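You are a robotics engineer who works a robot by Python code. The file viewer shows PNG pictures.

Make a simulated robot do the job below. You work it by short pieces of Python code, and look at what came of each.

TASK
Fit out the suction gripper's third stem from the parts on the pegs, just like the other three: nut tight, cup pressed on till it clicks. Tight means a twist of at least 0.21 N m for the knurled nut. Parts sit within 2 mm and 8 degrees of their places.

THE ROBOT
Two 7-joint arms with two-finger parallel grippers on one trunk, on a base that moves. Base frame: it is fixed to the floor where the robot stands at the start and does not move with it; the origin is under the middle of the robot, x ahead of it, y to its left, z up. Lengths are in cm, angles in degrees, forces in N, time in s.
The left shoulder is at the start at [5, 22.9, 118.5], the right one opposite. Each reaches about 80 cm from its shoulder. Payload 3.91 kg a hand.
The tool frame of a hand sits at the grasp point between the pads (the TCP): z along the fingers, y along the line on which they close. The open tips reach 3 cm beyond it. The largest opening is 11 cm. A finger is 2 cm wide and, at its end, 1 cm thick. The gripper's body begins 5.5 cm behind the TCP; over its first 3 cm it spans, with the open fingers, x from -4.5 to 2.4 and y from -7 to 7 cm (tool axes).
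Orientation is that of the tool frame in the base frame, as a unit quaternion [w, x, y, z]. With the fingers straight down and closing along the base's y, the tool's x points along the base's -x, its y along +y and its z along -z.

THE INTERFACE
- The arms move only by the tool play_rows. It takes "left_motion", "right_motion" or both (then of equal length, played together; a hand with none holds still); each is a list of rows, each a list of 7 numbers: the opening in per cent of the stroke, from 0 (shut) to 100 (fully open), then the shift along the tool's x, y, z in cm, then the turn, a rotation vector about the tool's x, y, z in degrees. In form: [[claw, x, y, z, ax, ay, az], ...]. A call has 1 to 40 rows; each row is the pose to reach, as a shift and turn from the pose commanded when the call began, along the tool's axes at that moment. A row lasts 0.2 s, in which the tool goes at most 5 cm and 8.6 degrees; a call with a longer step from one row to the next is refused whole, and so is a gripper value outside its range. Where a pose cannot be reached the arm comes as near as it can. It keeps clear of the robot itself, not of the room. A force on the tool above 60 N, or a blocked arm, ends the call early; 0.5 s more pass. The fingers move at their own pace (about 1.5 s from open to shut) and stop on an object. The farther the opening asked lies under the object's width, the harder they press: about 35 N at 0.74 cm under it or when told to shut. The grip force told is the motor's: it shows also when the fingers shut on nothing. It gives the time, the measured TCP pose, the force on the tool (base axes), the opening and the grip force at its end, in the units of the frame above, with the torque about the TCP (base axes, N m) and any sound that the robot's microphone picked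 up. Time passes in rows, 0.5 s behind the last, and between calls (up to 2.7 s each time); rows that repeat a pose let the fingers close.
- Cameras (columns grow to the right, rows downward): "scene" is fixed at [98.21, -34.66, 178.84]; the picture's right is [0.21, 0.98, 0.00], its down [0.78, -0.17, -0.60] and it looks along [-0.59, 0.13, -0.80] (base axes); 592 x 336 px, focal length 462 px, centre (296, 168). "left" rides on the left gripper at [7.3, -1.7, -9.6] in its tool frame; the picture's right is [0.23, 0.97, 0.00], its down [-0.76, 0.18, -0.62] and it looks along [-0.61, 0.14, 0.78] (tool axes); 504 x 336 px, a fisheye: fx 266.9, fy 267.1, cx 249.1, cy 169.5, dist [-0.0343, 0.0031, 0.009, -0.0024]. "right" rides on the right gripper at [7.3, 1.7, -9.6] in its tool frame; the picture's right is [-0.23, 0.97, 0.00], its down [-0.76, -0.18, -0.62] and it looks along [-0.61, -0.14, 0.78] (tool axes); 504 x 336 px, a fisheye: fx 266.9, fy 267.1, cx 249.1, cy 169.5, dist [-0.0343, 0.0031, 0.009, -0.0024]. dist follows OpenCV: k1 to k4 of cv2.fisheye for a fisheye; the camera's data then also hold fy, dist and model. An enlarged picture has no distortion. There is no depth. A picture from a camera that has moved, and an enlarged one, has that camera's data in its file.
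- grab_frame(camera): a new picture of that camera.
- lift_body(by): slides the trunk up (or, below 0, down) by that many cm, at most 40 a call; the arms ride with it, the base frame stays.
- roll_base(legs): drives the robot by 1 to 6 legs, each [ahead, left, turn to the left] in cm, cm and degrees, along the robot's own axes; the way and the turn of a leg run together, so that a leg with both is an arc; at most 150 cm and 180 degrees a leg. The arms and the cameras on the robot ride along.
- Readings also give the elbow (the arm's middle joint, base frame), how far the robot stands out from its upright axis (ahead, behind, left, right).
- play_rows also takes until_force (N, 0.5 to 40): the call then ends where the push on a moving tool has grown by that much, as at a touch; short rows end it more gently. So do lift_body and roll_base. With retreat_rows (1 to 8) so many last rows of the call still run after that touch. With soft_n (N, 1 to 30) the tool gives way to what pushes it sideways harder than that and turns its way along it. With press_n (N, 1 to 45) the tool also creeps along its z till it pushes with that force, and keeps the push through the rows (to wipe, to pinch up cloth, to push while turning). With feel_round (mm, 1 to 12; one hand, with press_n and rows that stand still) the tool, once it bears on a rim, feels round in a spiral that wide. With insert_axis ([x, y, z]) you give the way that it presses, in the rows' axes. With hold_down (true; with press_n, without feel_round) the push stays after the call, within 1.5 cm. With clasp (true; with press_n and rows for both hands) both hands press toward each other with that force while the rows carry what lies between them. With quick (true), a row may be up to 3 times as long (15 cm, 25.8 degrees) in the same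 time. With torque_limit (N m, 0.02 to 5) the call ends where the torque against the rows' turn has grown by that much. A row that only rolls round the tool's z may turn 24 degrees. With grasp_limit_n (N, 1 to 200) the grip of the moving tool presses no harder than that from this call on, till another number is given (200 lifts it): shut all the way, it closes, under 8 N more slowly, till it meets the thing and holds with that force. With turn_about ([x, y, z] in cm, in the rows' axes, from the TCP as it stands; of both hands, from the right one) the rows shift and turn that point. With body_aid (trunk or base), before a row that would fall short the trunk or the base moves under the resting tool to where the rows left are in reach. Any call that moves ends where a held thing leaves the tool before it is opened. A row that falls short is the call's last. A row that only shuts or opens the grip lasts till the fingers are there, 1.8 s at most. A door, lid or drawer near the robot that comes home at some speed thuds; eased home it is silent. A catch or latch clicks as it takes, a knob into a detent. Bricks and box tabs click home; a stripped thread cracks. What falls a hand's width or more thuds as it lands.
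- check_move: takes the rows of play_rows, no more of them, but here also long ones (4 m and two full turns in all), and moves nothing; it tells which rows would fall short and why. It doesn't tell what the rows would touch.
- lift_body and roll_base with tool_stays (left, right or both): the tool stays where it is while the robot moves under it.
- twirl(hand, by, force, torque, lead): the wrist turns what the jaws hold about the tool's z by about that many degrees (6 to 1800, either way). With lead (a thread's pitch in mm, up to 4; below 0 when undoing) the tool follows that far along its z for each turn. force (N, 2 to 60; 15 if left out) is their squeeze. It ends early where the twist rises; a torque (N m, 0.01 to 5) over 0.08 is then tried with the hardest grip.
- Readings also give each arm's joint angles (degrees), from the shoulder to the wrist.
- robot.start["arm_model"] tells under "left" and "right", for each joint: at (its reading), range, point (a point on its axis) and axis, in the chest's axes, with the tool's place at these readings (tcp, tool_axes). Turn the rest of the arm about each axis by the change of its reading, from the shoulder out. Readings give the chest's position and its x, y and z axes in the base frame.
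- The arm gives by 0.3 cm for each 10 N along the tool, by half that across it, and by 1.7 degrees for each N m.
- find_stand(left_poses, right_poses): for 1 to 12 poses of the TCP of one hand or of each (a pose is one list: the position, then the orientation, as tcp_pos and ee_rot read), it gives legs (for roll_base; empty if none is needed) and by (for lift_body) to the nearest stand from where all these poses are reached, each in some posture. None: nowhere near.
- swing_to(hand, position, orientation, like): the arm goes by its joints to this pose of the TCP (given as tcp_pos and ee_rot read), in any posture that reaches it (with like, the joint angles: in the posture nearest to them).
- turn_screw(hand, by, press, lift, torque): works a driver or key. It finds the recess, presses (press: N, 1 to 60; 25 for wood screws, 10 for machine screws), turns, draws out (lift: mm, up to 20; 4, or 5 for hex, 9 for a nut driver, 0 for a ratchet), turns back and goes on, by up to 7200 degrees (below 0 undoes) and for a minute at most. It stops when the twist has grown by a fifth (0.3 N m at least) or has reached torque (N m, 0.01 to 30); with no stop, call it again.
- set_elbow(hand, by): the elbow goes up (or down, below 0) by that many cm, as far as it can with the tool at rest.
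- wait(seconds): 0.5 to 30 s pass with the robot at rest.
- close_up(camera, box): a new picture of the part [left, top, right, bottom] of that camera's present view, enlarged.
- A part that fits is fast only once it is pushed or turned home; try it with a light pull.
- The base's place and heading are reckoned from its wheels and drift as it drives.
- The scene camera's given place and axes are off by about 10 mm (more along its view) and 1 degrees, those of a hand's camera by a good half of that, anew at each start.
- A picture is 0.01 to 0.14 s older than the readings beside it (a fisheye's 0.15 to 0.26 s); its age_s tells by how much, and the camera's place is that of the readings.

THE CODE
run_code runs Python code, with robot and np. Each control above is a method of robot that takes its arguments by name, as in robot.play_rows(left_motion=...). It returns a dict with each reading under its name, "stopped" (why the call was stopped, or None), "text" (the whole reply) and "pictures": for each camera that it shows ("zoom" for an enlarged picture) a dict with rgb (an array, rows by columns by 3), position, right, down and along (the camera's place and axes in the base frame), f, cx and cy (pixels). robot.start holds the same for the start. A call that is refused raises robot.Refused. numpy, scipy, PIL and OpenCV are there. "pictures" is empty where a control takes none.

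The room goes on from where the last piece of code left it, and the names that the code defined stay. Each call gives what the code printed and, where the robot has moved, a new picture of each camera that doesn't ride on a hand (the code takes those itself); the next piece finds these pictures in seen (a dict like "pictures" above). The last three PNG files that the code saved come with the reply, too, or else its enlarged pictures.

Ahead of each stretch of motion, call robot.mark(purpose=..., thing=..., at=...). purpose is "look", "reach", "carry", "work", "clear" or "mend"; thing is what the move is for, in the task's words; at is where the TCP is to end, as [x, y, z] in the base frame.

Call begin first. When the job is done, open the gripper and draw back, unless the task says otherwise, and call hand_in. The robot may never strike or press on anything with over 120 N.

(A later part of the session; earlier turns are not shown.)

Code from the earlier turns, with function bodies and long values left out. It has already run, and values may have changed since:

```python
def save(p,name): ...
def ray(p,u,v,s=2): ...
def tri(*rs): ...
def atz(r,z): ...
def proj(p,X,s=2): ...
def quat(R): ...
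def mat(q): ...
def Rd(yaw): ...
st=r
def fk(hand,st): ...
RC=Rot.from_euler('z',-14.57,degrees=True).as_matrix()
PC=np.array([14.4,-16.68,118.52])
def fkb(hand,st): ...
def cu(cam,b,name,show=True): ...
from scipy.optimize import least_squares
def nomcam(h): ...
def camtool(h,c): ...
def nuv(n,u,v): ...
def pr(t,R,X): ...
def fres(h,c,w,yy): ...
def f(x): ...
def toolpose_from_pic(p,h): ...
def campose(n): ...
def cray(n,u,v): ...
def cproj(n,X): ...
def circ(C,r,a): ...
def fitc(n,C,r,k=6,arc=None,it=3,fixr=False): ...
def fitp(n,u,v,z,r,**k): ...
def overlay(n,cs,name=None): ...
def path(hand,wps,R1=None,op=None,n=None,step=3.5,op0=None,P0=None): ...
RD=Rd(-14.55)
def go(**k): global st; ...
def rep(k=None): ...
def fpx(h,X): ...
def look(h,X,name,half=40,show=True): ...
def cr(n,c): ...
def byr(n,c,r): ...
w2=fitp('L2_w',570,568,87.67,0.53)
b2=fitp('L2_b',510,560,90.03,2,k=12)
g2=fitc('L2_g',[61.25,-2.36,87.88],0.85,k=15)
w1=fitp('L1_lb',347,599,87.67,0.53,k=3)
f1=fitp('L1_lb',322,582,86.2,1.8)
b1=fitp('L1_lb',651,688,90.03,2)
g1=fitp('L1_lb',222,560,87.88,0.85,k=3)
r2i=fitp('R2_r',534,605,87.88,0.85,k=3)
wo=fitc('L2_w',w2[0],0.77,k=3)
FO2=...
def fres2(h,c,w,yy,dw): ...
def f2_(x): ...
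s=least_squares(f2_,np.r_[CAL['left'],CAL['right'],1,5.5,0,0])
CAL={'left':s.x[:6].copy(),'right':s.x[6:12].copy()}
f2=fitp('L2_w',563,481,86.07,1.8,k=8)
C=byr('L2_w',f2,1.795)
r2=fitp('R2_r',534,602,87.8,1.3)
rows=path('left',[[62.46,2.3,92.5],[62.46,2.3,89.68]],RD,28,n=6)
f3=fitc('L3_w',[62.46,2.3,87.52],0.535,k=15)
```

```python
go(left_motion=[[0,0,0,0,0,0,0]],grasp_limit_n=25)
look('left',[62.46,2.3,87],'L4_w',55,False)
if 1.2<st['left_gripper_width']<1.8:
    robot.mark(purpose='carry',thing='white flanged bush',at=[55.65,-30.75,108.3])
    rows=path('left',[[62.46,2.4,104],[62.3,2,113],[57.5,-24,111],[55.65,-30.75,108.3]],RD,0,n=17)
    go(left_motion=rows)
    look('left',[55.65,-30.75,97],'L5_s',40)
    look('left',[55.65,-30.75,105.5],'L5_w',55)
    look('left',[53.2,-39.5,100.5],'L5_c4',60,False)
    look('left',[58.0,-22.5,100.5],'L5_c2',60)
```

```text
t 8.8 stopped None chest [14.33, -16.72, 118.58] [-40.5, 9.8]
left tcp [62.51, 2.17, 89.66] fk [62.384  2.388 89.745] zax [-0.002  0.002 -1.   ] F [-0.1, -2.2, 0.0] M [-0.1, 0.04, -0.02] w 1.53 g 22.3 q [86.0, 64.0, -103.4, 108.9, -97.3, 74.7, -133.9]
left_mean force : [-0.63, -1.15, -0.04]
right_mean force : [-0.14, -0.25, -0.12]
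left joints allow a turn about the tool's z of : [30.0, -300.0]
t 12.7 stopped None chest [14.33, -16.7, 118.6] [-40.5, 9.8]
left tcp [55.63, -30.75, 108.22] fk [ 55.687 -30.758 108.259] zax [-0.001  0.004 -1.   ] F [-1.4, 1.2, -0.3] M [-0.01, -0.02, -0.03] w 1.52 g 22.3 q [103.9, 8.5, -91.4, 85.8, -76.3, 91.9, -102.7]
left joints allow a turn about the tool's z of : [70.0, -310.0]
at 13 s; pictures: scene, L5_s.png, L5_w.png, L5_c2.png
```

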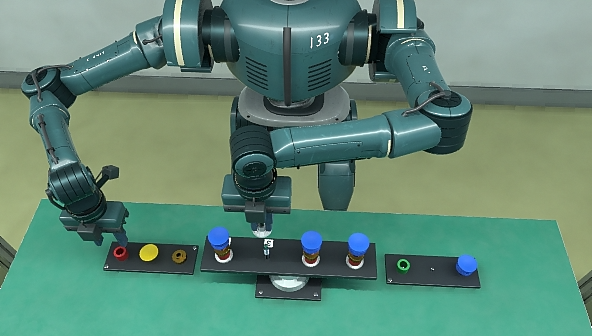

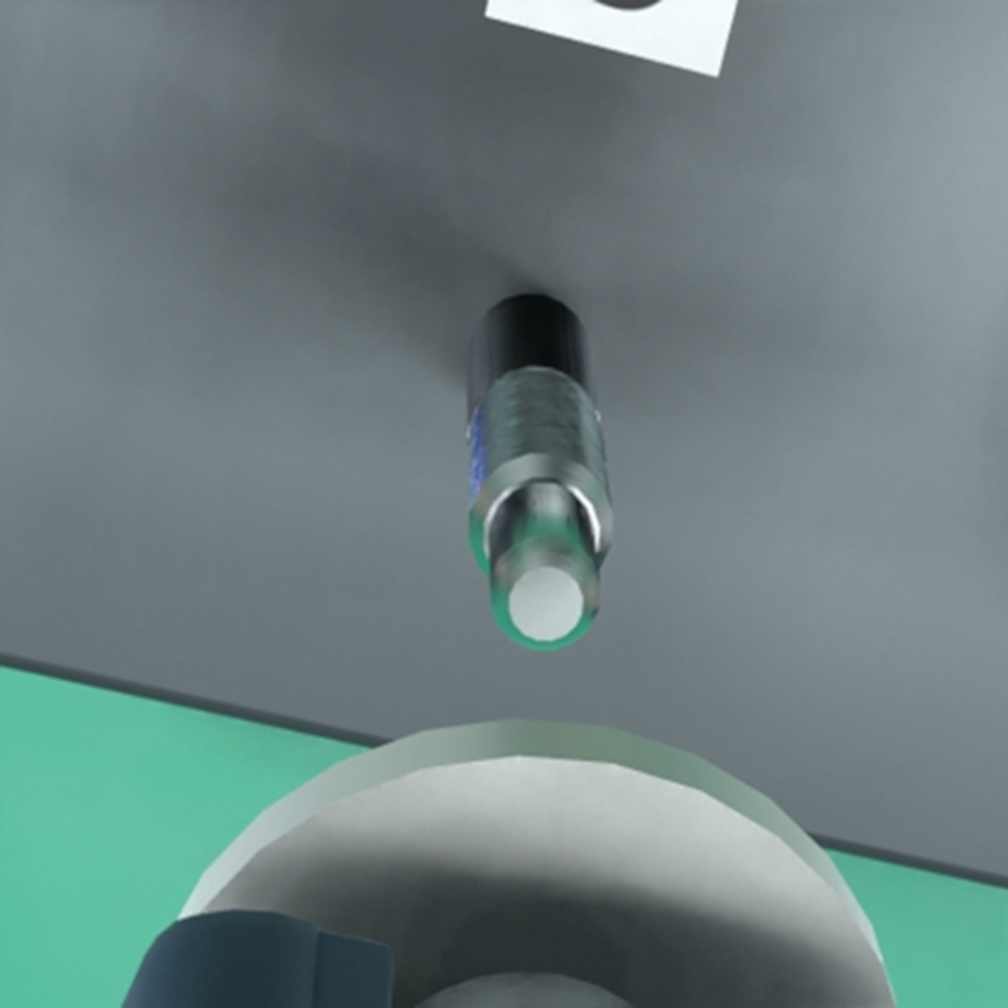

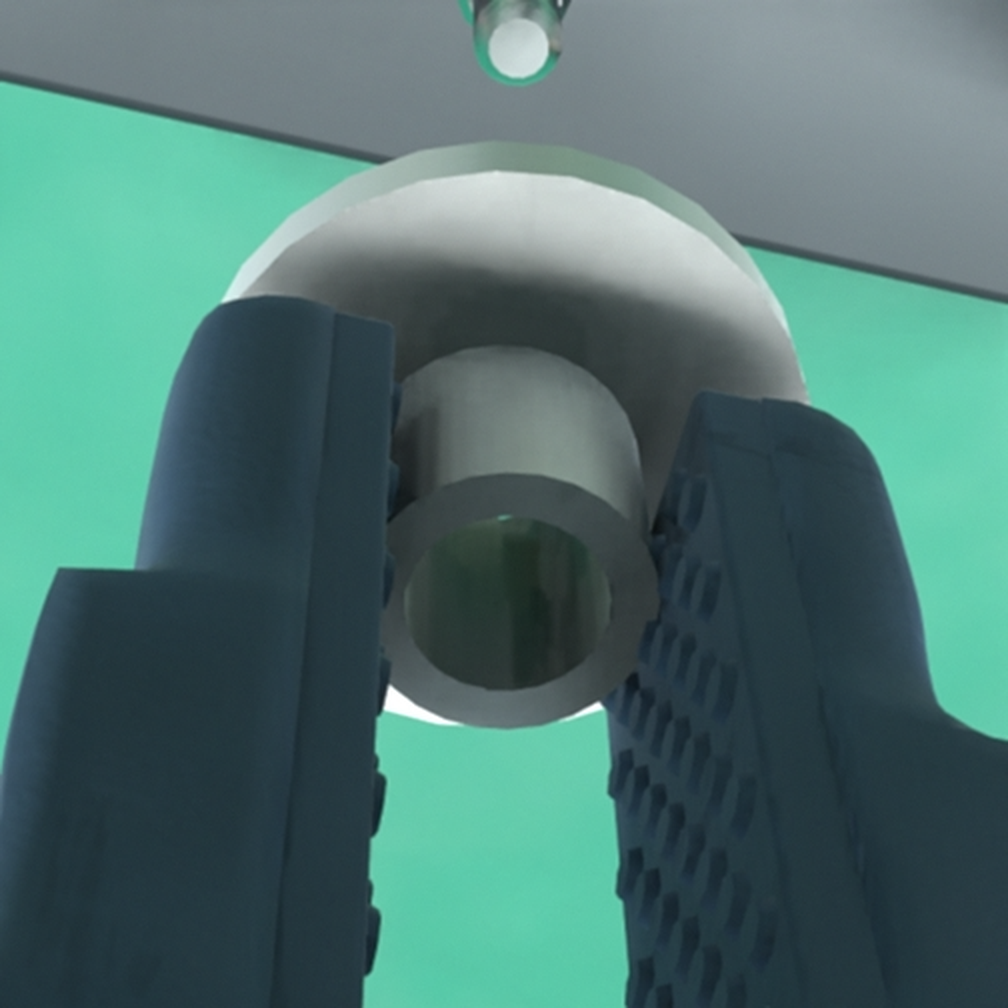

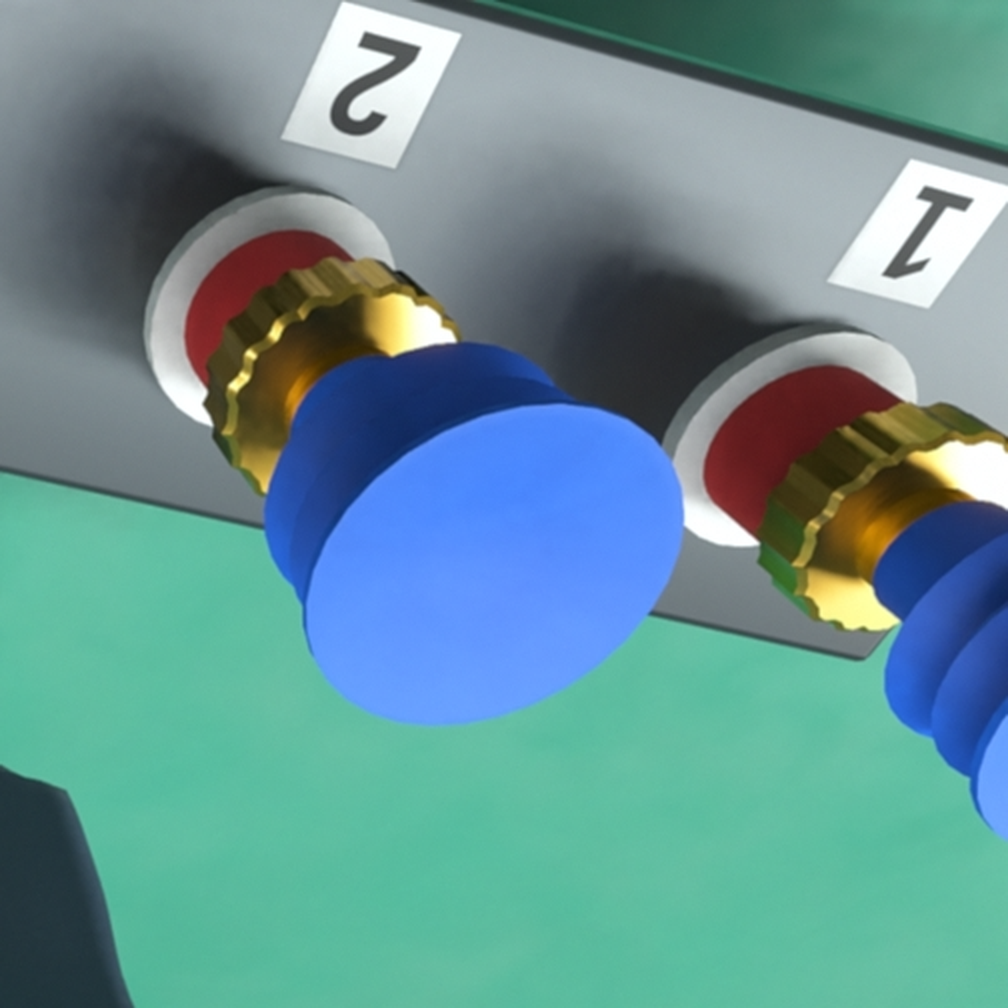

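```python
RCUP=1.995
def cupc(n,C,k=14):
    c=fitc(n,C,2,k=k); c=fitc(n,c[0],c[1],k=3); return c
c2=cupc('L5_c2',atz(cray('L5_c2',488,558),100.8)); c4=cupc('L5_c4',[53.18,-39.47,100.8],20)
print(c2,c4); C2=byr('L5_c2',c2,RCUP); C4=byr('L5_c4',c4,RCUP); print(C2,C4,np.linalg.norm(C2-C4))
a2=cupc('L1_bar',atz(cray('L1_bar',910,706),100.8)); a4=cupc('L1_bar',atz(cray('L1_bar',218,537),100.8))
print(a2,a4,byr('L1_bar',a2,RCUP),byr('L1_bar',a4,RCUP))
print(tri(cr('L1_bar',a2),cr('L5_c2',c2)),tri(cr('L1_bar',a4),cr('L5_c4',c4)))
s5=fitp('L5_s',546,604,97.8,0.2,k=3); s1=fitp('L1_stem',503,735,97.8,0.2,k=3); print(s5,s1,tri(cr('L1_stem',s1),cr('L5_s',s5)))
def onplane(r,A,B):
    nn=np.cross(B-A,[0,0,1]); o,d=r; return o+d*((A-o)@nn)/(d@nn)
print('stem on plane',onplane(cr('L5_s',s5),C2,C4))
sb=fitp('L5_s',530,360,92.6,0.4,k=3,arc=[(110,220)],fixr=True); print(sb,onplane(cr('L5_s',sb),C2,C4))
P,R=fkb('left',st)
w5=fitp('L5_w',507,600,P[2]-2.2,0.537); print(w5,byr('L5_w',w5,0.537)-P)
f5=fitc('L5_w',w5[0]-[0,0,1.4],1.795,arc=[(115,215)],fixr=True,k=4);print(f5)
overlay('L5_c4',[c4]);overlay('L5_s',[s5,sb,f5])
```

```text
(array([ 58.012, -21.76 , 100.8  ]), np.float64(2.007), 0.0002) (array([ 53.417, -39.228, 100.8  ]), np.float64(2.007), 0.0001)
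[ 57.959 -21.814 100.893] [ 53.392 -39.178 100.893] 17.954341326860675
(array([ 58.147, -21.949, 100.8  ]), np.float64(2.013), 0.0003) (array([ 53.516, -39.411, 100.8  ]), np.float64(2.014), 0.0002) [ 58.061 -21.986 101.05 ] [ 53.468 -39.285 101.064]
(array([ 57.96, -21.95, 101.07]), [0.1, 0.1]) (array([ 53.82, -40.1 ,  99.26]), [0.05, 0.05])
(array([ 55.761, -30.49 ,  97.8  ]), np.float64(0.243), 0.0003) (array([ 55.86 , -30.701,  97.8  ]), np.float64(0.246), 0.0002) (array([ 55.63, -30.55,  98.4 ]), [0.1, 0.1])
stem on plane [ 55.676 -30.494  98.041]
(array([ 55.601, -30.419,  92.6  ]), 0.4, 0.0028) [ 55.697 -30.412  92.246]
(array([ 55.794, -30.755, 106.059]), np.float64(0.546), 0.0032) [-0.002  0.001 -2.03 ]
(array([ 55.768, -30.76 , 104.659]), 1.795, 0.0026)
at 13 s; pictures: L5_c4_o.png, L5_s_o.png
```

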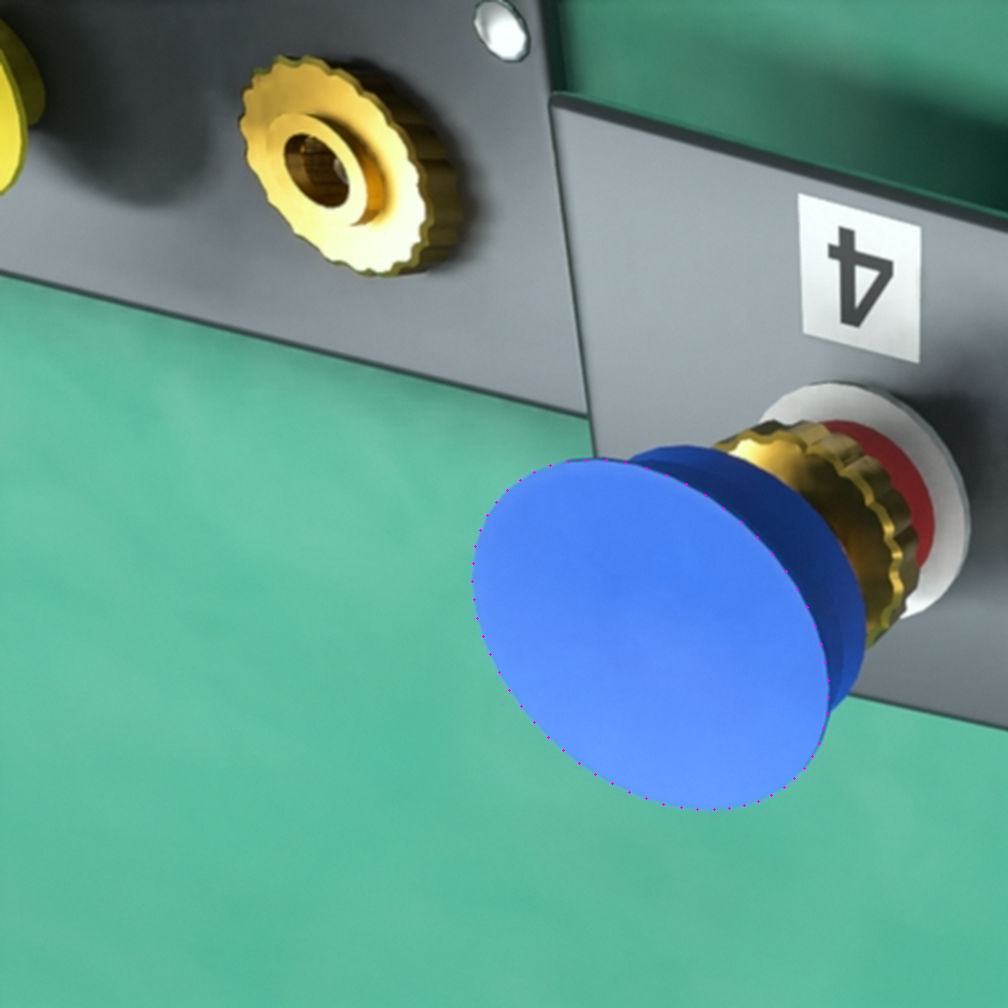

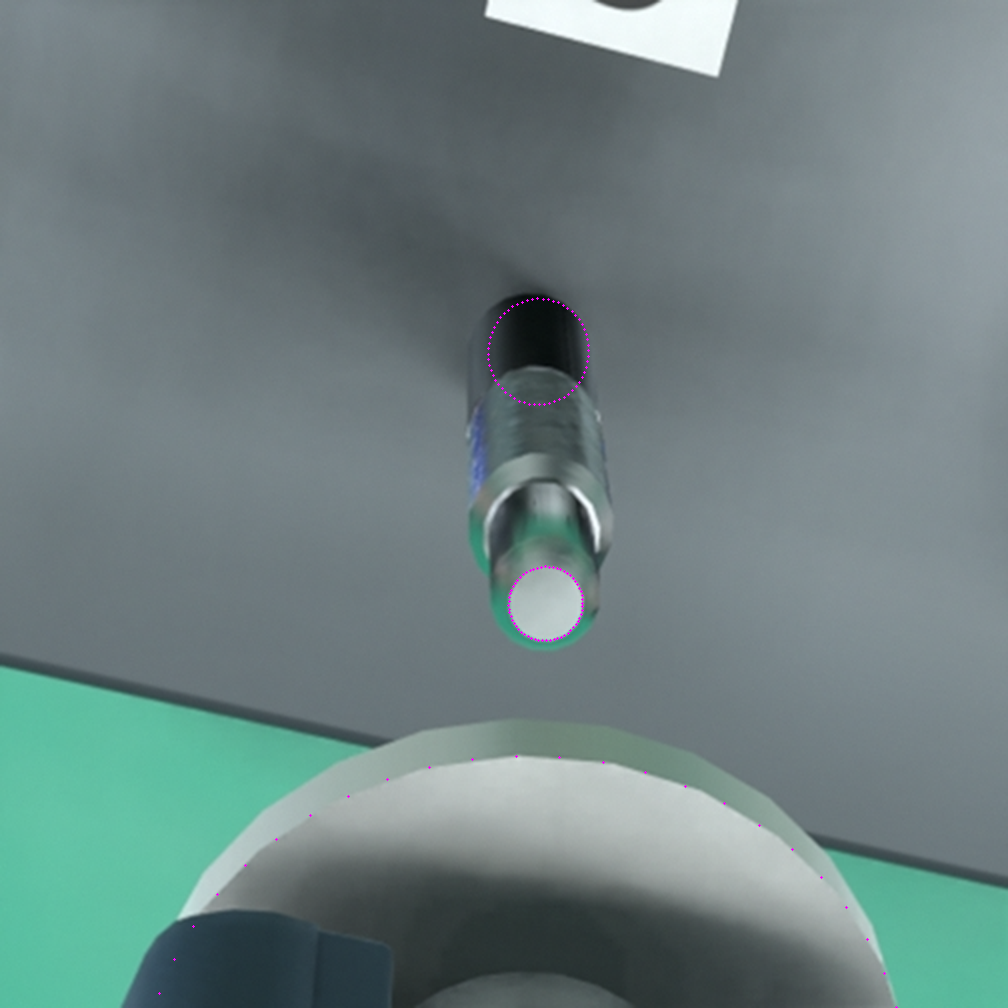

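```python
C2=byr('L5_c2',c2,2.0); C4=byr('L5_c4',c4,2.0); STEM=(C2+C4)/2; print(STEM,np.linalg.norm(C2-C4))
for z in (92.9,93.0,93.1): print(fitc('L5_c2',[C2[0],C2[1],z],1.8,k=4,arc=[(170,300)],fixr=True))
def locate(h,tag,show=False):
    out=[]
    for nm,C in (('c2',C2),('c4',C4)):
        n=tag+'_'+nm; look(h,C,n,62,False); c=cupc(n,C,k=22); out.append(byr(n,c,2.0)); print(nm,c,out[-1])
        if show: overlay(n,[c])
    m=(out[0]+out[1])/2; P,R=fkb(h,st)
    print('mid',m,'sep',np.linalg.norm(out[0]-out[1]),'mid-tcp',m-P); return m
rows=path('left',[[55.65,-30.5,105],[55.65,-30.5,102.4]],RD,0,n=5)
robot.mark(purpose='carry',thing='white flanged bush',at=[55.65,-30.5,96.5])
go(left_motion=rows)
m=locate('left','L6',True)
cu('scene',[235,215,305,265],'S6')
```

```text
[ 55.692 -30.495 100.854] 17.999339676050802
(array([ 57.98, -21.79,  92.9 ]), 1.8, 0.0007)
(array([ 57.949, -21.822,  93.   ]), 1.8, 0.0068)
(array([ 57.916, -21.852,  93.1  ]), 1.8, 0.0067)
t 14.2 stopped None chest [14.33, -16.71, 118.59] [-40.5, 9.8]
left tcp [55.66, -30.47, 102.33] fk [ 55.71  -30.398 102.336] zax [-0.002 -0.    -1.   ] F [-0.4, -0.3, -0.4] M [0.0, -0.03, 0.04] w 1.52 g 22.2 q [99.4, 9.5, -96.3, 88.8, -80.5, 85.5, -101.6]
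left joints allow a turn about the tool's z of : [70.0, -300.0]
c2 (array([ 57.898, -21.894, 100.854]), np.float64(1.958), 0.0049) [ 58.085 -21.711 100.648]
c4 (array([ 53.437, -39.061, 100.854]), np.float64(1.983), 0.0054) [ 53.473 -39.135 100.772]
mid [ 55.779 -30.423 100.71 ] sep 18.024490820286392 mid-tcp [ 0.069 -0.025 -1.626]
at 14 s; pictures: scene, L6_c2_o.png, L6_c4_o.png, S6.png
```

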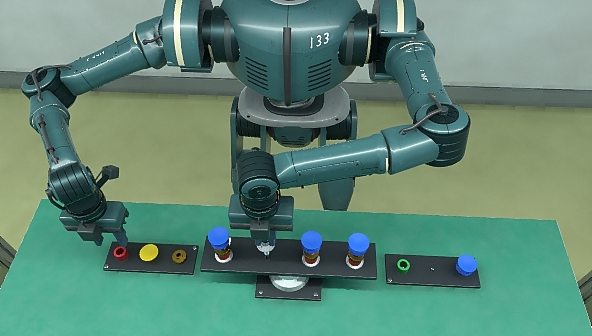

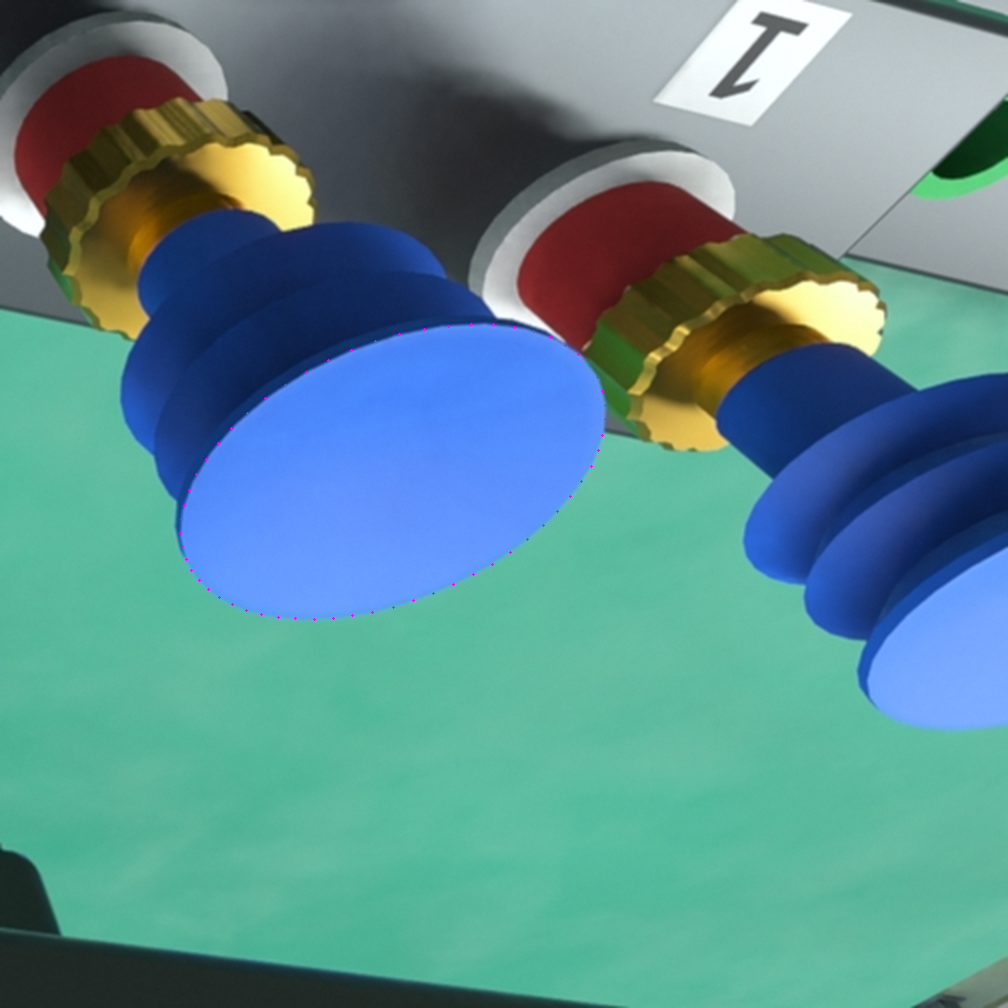

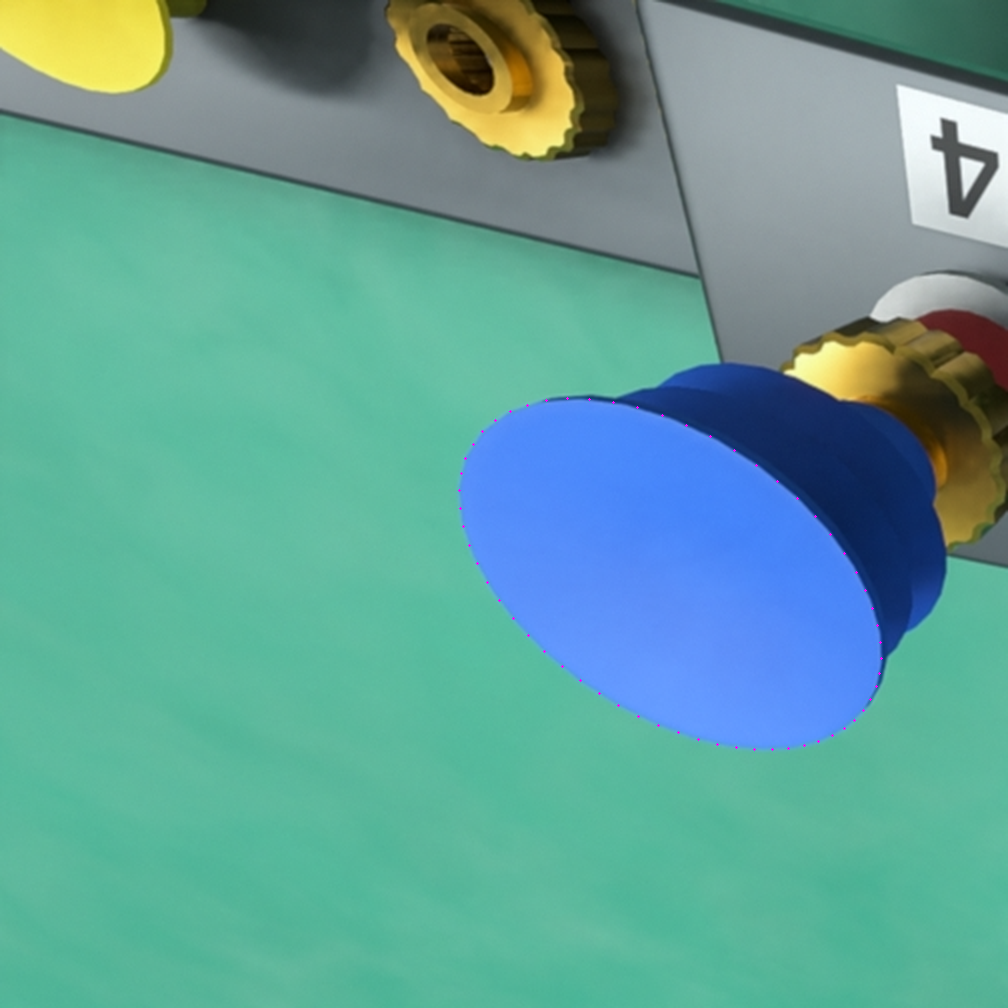

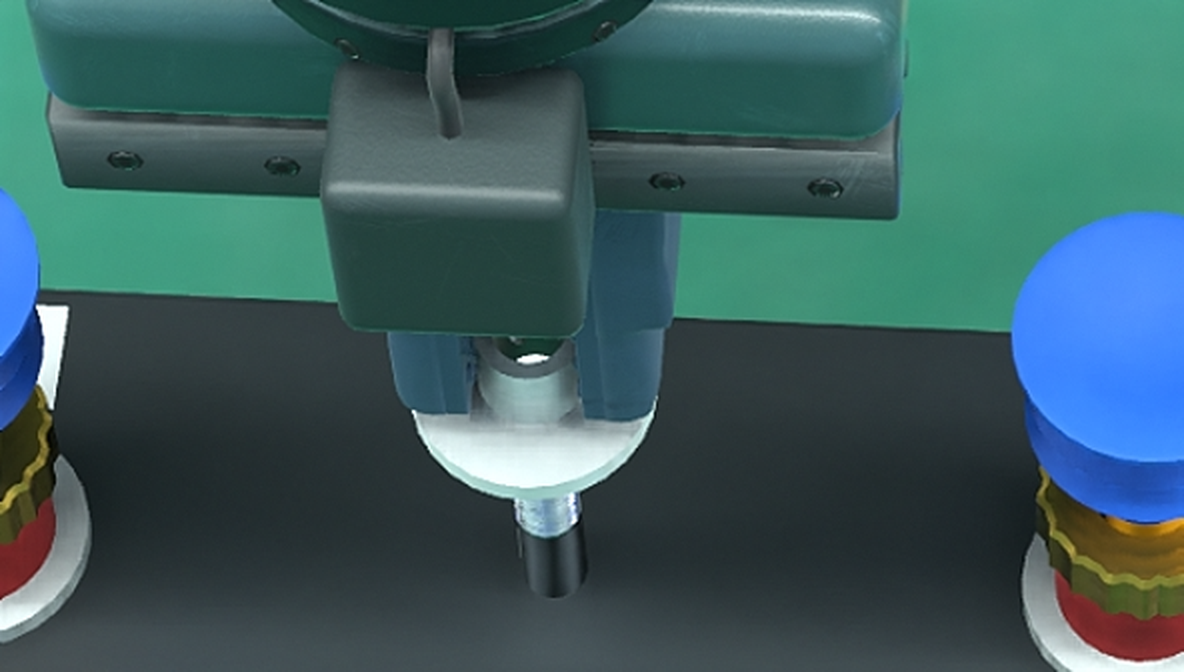

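```python
def down(h,d,op,n,dx=(0,0)):
    P,R=fkb(h,st); ds=d if np.ndim(d) else np.linspace(d/n,d,n)
    return [[float(op)]+[float(x) for x in RD.T@np.array([dx[0],dx[1],-z])]+[0.,0.,0.] for z in ds]
go(left_motion=down('left',[0.4,0.8,1.2,1.6,2.0,2.4,2.9,3.4,3.9,4.4,4.9,5.3,5.6,5.8,5.95,6.1,6.2,6.3],0,0),until_force=5)
look('left',[55.7,-30.45,94.5],'L7_w',60)
```

```text
t 18.1 stopped None chest [14.31, -16.69, 118.59] [-40.5, 9.8]
left tcp [55.81, -30.49, 96.41] fk [ 55.722 -30.474  96.407] zax [-0.002 -0.004 -1.   ] F [0.0, -0.2, 4.5] M [0.06, 0.03, 0.02] w 1.52 g 22.4 q [93.8, 9.0, -100.2, 88.7, -85.9, 80.3, -101.0]
left joints allow a turn about the tool's z of : [70.0, -270.0]
at 18 s; pictures: scene, L7_w.png
```

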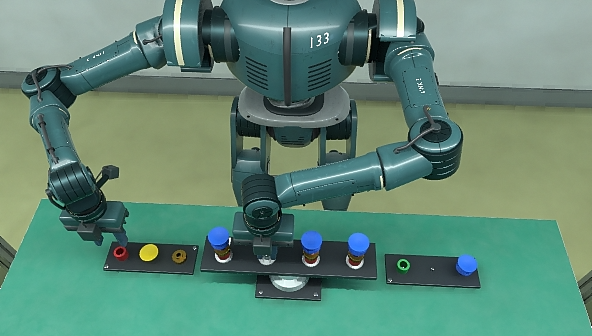

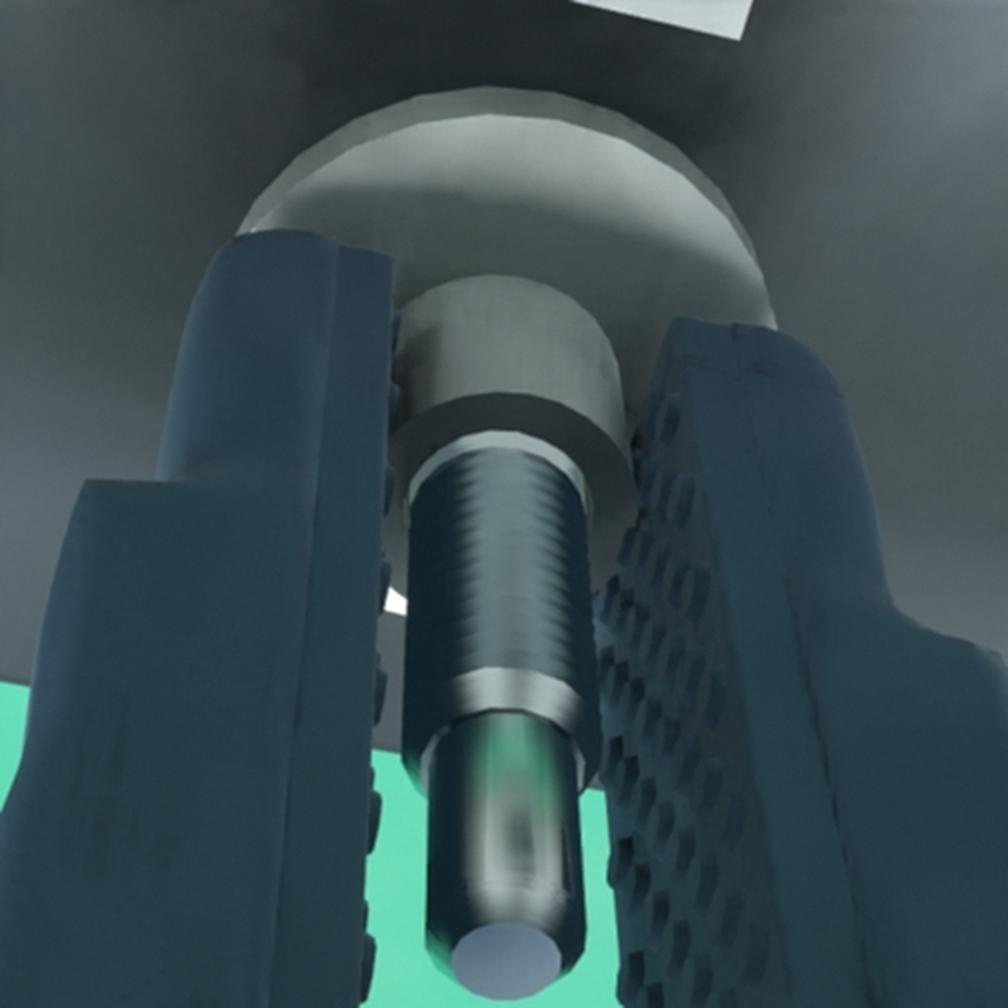

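```python
P,R=fkb('left',st)
def hz(n,u,v,C,r):
    o,d=cray(n,u,v); hd=np.linalg.norm(np.array(C[:2])-o[:2])-r; return (o+d*hd/np.linalg.norm(d[:2]))
f7=fitc('L7_w',[P[0]+.05,P[1],92.9],1.795,arc=[(115,215)],k=5,fixr=True); print(f7)
for nm,u,v,rr in [('tip',506,961,0),('shoulder',503,710,0.36),('thread top',502,668,0.5),('thread low',499,446,0.5),('bush top',497,394,0.8)]: print(nm,hz('L7_w',u,v,f7[0],rr))
robot.mark(purpose='clear',thing='white flanged bush',at=[55.7,-30.5,96.5])
go(left_motion=[[28,0,0,0,0,0,0]])
robot.mark(purpose='reach',thing='red sleeve (right hand), blue cup (left hand)',at=[45.39,-61.91,89.5])
P,R=fkb('left',st)
up=[[28]+list(R.T@np.array([0,0,z]))+[0,0,0] for z in (0.8,2.6,5.2)]
full=path('left',[[55.72,-30.47,112],[55.72,-30.47,112],[57,-26,112],[64.6,10.68,110],[64.6,10.68,97.2]],RD,52,n=20,op0=28)
for i,rw in enumerate(full): rw[0]=28+24*min(1,max(0,(i-5)/8))
for rw in full: print((P+R@np.array(rw[1:4])).round(1),end=' ')
rr_=path('right',[[45.39,-61.91,93],[45.39,-61.91,89.5]],RD,38,n=20)
print(robot.check_move(left_motion=full,right_motion=rr_)['text'])
```

```text
(array([ 55.764, -30.502,  92.9  ]), 1.795, 0.0026)
tip [ 55.764 -30.5    97.923]
shoulder [ 55.404 -30.489  96.591]
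thread top [ 55.264 -30.489  96.443]
thread low [ 55.264 -30.477  94.387]
bush top [ 54.964 -30.482  94.338]
t 19.1 stopped None chest [14.33, -16.7, 118.59] [-40.5, 9.8]
left tcp [55.81, -30.48, 96.4] fk [ 55.782 -30.423  96.41 ] zax [-0.002 -0.004 -1.   ] F [-0.8, -0.1, -0.2] M [0.0, 0.03, -0.02] w 3.11 g 0.0 q [93.8, 9.1, -100.2, 88.7, -85.9, 80.3, -101.0]
left_mean force : [-0.07, 0.2, 0.0]
right_mean force : [-0.47, -0.56, -0.1]
left joints allow a turn about the tool's z of : [70.0, -270.0]
[ 55.8 -30.4  96.8] [ 55.8 -30.4  98.1] [ 55.8 -30.4 100. ] [ 55.8 -30.4 102.5] [ 55.8 -30.2 105.6] [ 56.1 -29.1 108.8] [ 56.8 -25.8 110.5] [ 57.7 -21.8 110.7] [ 58.6 -17.6 110.5] [ 59.5 -13.3 109.9] [ 60.4  -9.1 109.1] [ 61.3  -5.  108.2] [ 62.1  -1.1 107. ] [ 62.9   2.4 105.7] [ 63.5   5.5 104.1] [ 64.    7.9 102.4] [ 64.4   9.6 100.5] [64.5 10.4 98.8] [64.6 10.7 97.6] [64.6 10.7 97.2] every row is in reach
at 19 s; pictures: scene
```

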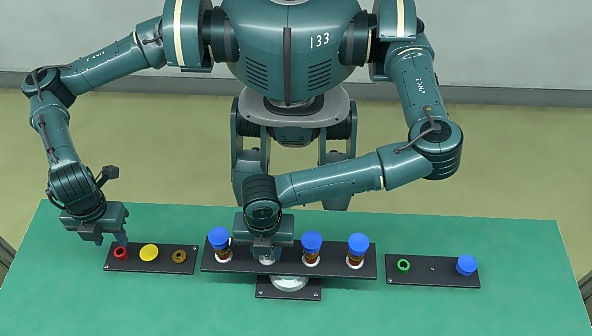

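```python
go(left_motion=full,right_motion=rr_)
look('right',[45.39,-61.91,87.3],'R8_r',60)
look('left',[64.6,10.68,89],'L8_b',55)
r8=fitc('R8_r',[45.39,-61.91,87.83],0.853,k=12); print(r8,byr('R8_r',r8,0.855)-fkb('right',st)[0])
b8=cupc('L8_b',[64.6,10.68,89.8]); print(b8,byr('L8_b',b8,2.0))
```

```text
t 23.5 stopped None chest [14.46, -16.66, 118.76] [-40.5, 9.8]
left tcp [64.37, 10.34, 97.04] fk [64.371 10.415 96.834] zax [ 0.004  0.001 -1.   ] F [0.7, -1.2, -0.1] M [-0.01, 0.02, -0.01] w 5.7 g 0.0 q [92.9, 75.2, -98.3, 106.1, -91.0, 84.4, -148.9]
right tcp [45.13, -61.84, 89.5] fk [ 45.225 -61.729  89.299] zax [-0.002  0.005 -1.   ] F [0.8, 0.4, 0.7] M [-0.04, -0.02, 0.01] w 4.22 g 0.1 q [42.3, 66.8, -50.6, 106.2, 72.4, -89.3, 33.1]
left joints allow a turn about the tool's z of : [20.0, -320.0]
right joints allow a turn about the tool's z of : [140.0, -200.0]
(array([ 45.437, -61.944,  87.83 ]), np.float64(0.927), 0.0216) [-0.294  0.094 -0.592]
(array([64.424, 10.688, 89.8  ]), np.float64(1.952), 0.0037) [64.586 10.697 89.428]
at 23 s; pictures: scene, R8_r.png, L8_b.png
```

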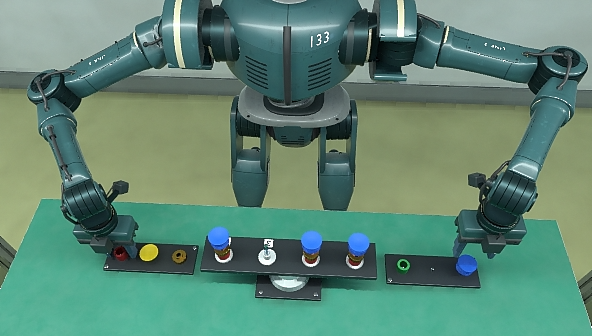

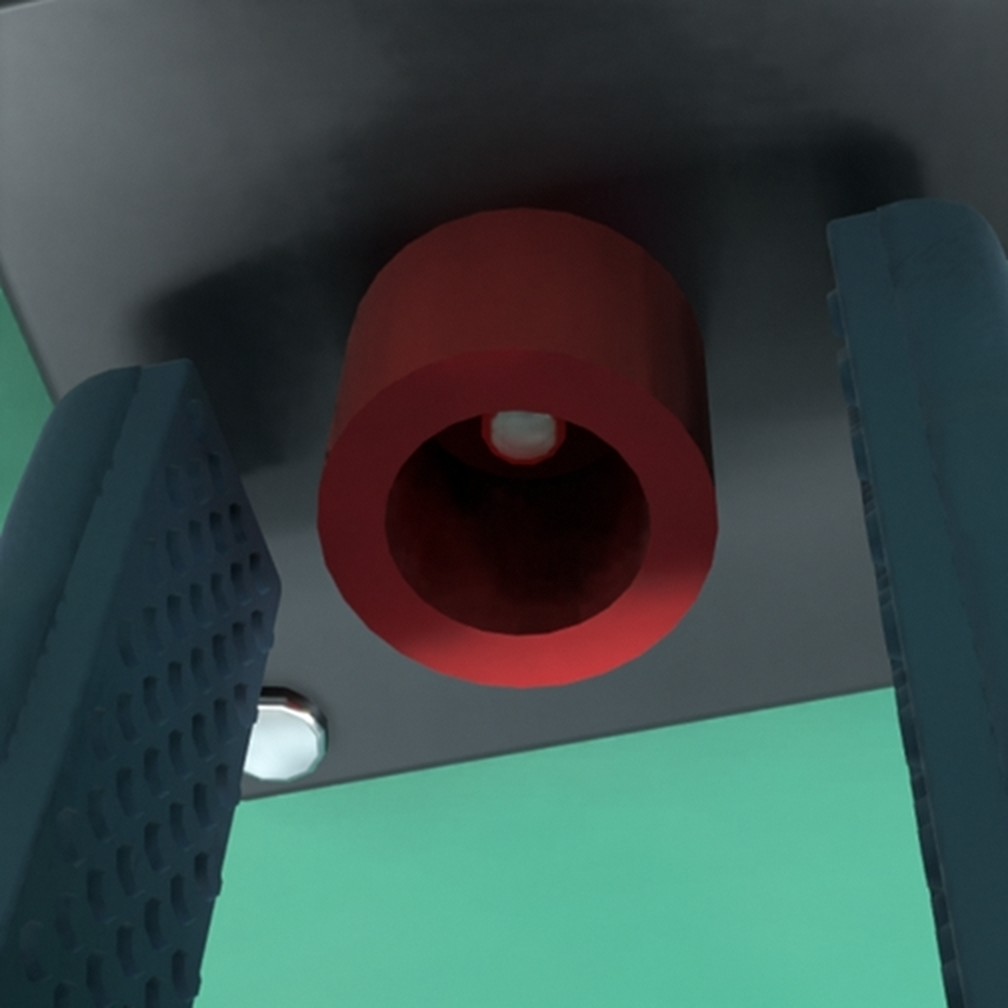

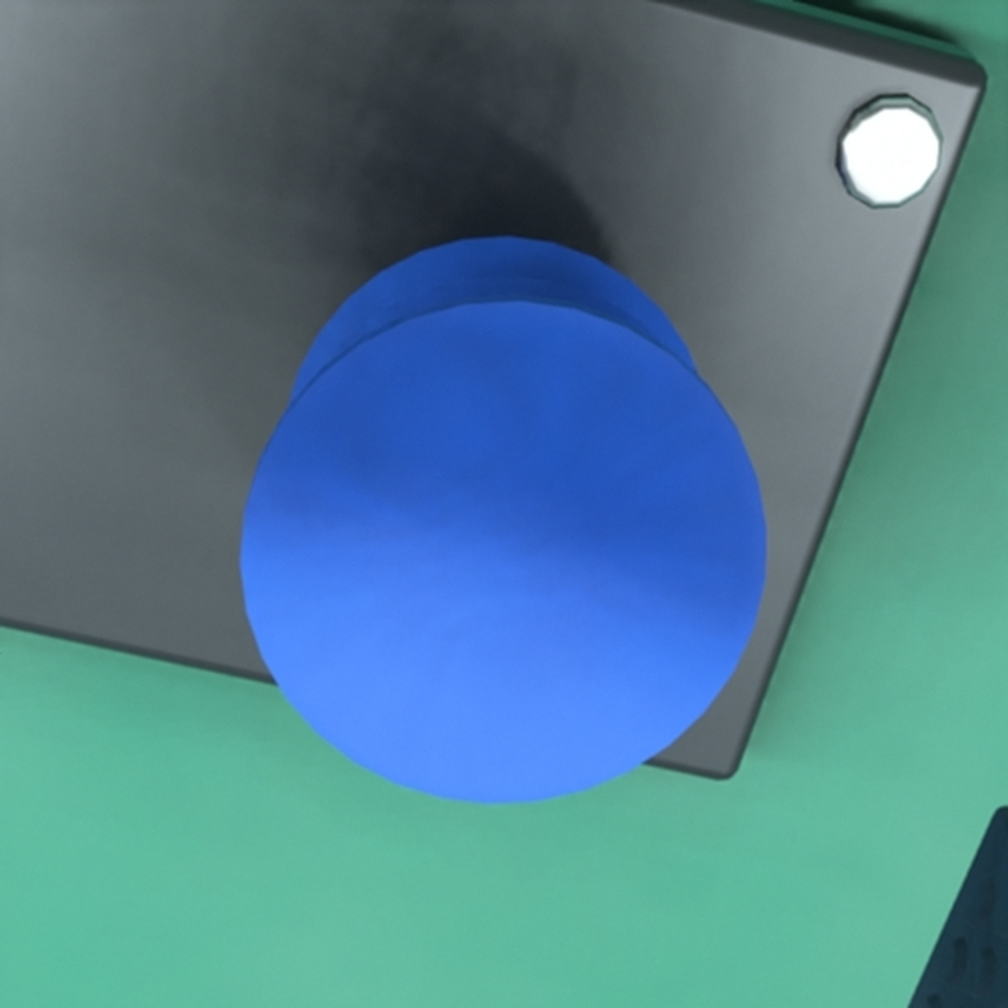

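```python
def fkb(hand,st):
    p,R=fk(hand,st); return PC+[0,0,st['chest position'][2]-118.59]+RC@p, RC@R
P,R=fkb('right',st)
r8=fitp('R8_r',518,520,87.83,0.853,k=6); r8o=fitc('R8_r',r8[0],1.3,k=4); print(r8,r8o,byr('R8_r',r8o,1.298)-P)
overlay('R8_r',[r8,r8o])
```

```text
(array([ 45.215, -61.829,  87.83 ]), np.float64(0.851), 0.0002) (array([ 45.217, -61.828,  87.83 ]), np.float64(1.286), 0.0031) [ 0.05  -0.135 -1.746]
at 23 s; pictures: R8_r_o.png
```

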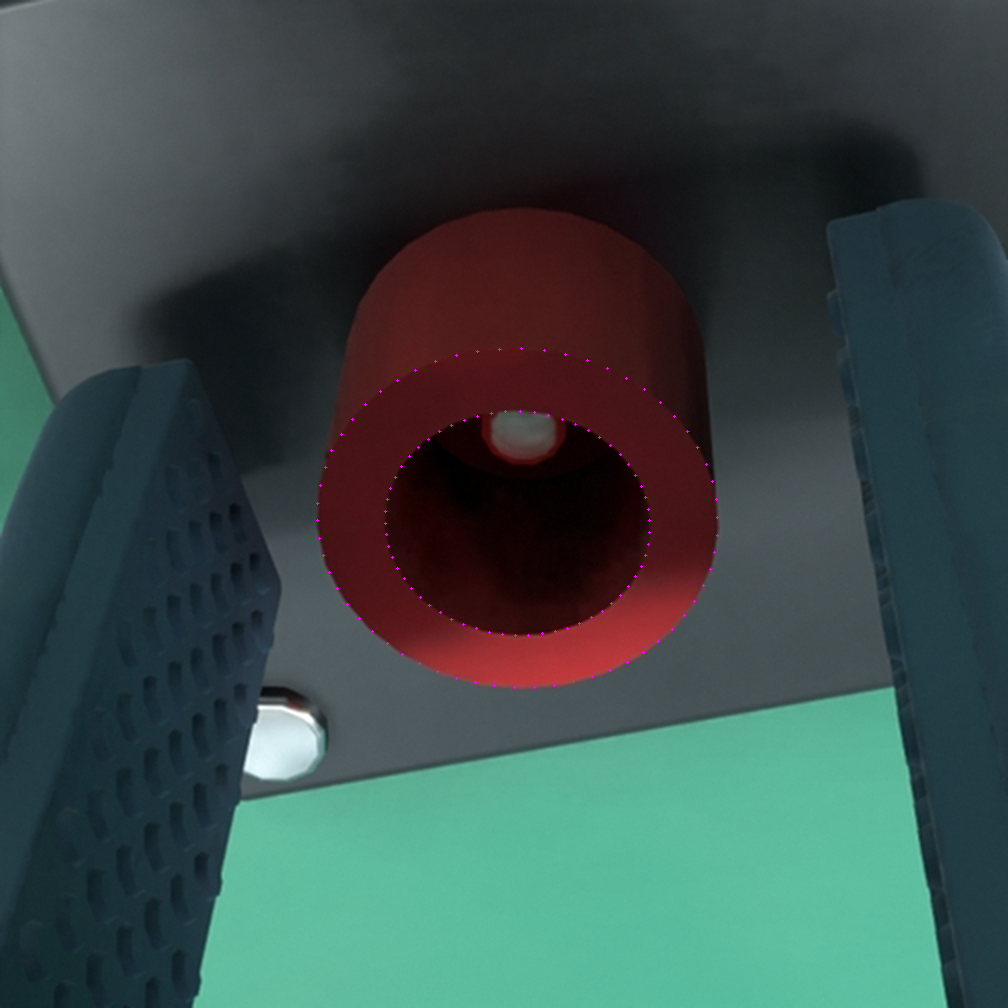

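```python
go(right_motion=[[0,0,0,0,0,0,0]],grasp_limit_n=25)
if 2.2<st['right_gripper_width']<2.8:
    robot.mark(purpose='carry',thing='red sleeve',at=[55.7,-30.5,106.5])
    rows=path('right',[[45.22,-61.75,104],[45.4,-61.3,112],[54,-36,111],[55.7,-30.5,106.5]],RD,0,n=17)
    go(right_motion=rows)
    m=locate('right','R9')
    look('right',[55.7,-30.5,96],'R9_s',40)
    look('right',[55.7,-30.5,104.5],'R9_r',60)
```

```text
t 24.5 stopped None chest [14.45, -16.67, 118.76] [-40.5, 9.8]
right tcp [45.12, -61.85, 89.5] fk [ 45.222 -61.677  89.485] zax [-0.002  0.005 -1.   ] F [0.2, 0.4, 0.2] M [-0.03, 0.04, -0.05] w 2.5 g 23.7 q [42.3, 66.8, -50.6, 106.3, 72.4, -89.3, 33.1]
left_mean force : [-0.1, 0.01, -0.05]
right_mean force : [0.01, -0.03, -0.03]
right joints allow a turn about the tool's z of : [140.0, -200.0]
t 28.3 stopped None chest [14.34, -16.71, 118.44] [-40.5, 9.8]
right tcp [55.68, -30.56, 106.14] fk [ 55.69  -30.652 106.217] zax [ 0.001  0.003 -1.   ] F [1.0, -0.1, -0.6] M [0.0, 0.0, -0.01] w 2.5 g 22.7 q [92.3, 19.7, -80.5, 96.1, 93.3, -99.8, 76.7]
right joints allow a turn about the tool's z of : [90.0, -240.0]
c2 (array([ 57.922, -21.825, 100.854]), np.float64(1.985), 0.0004) [ 57.986 -21.787 100.74 ]
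c4 (array([ 53.352, -39.032, 100.854]), np.float64(1.97), 0.0001) [ 53.413 -39.217 100.624]
mid [ 55.7   -30.502 100.682] sep 18.020242056262482 mid-tcp [ 0.01   0.15  -5.535]
at 28 s; pictures: scene, R9_s.png, R9_r.png
```

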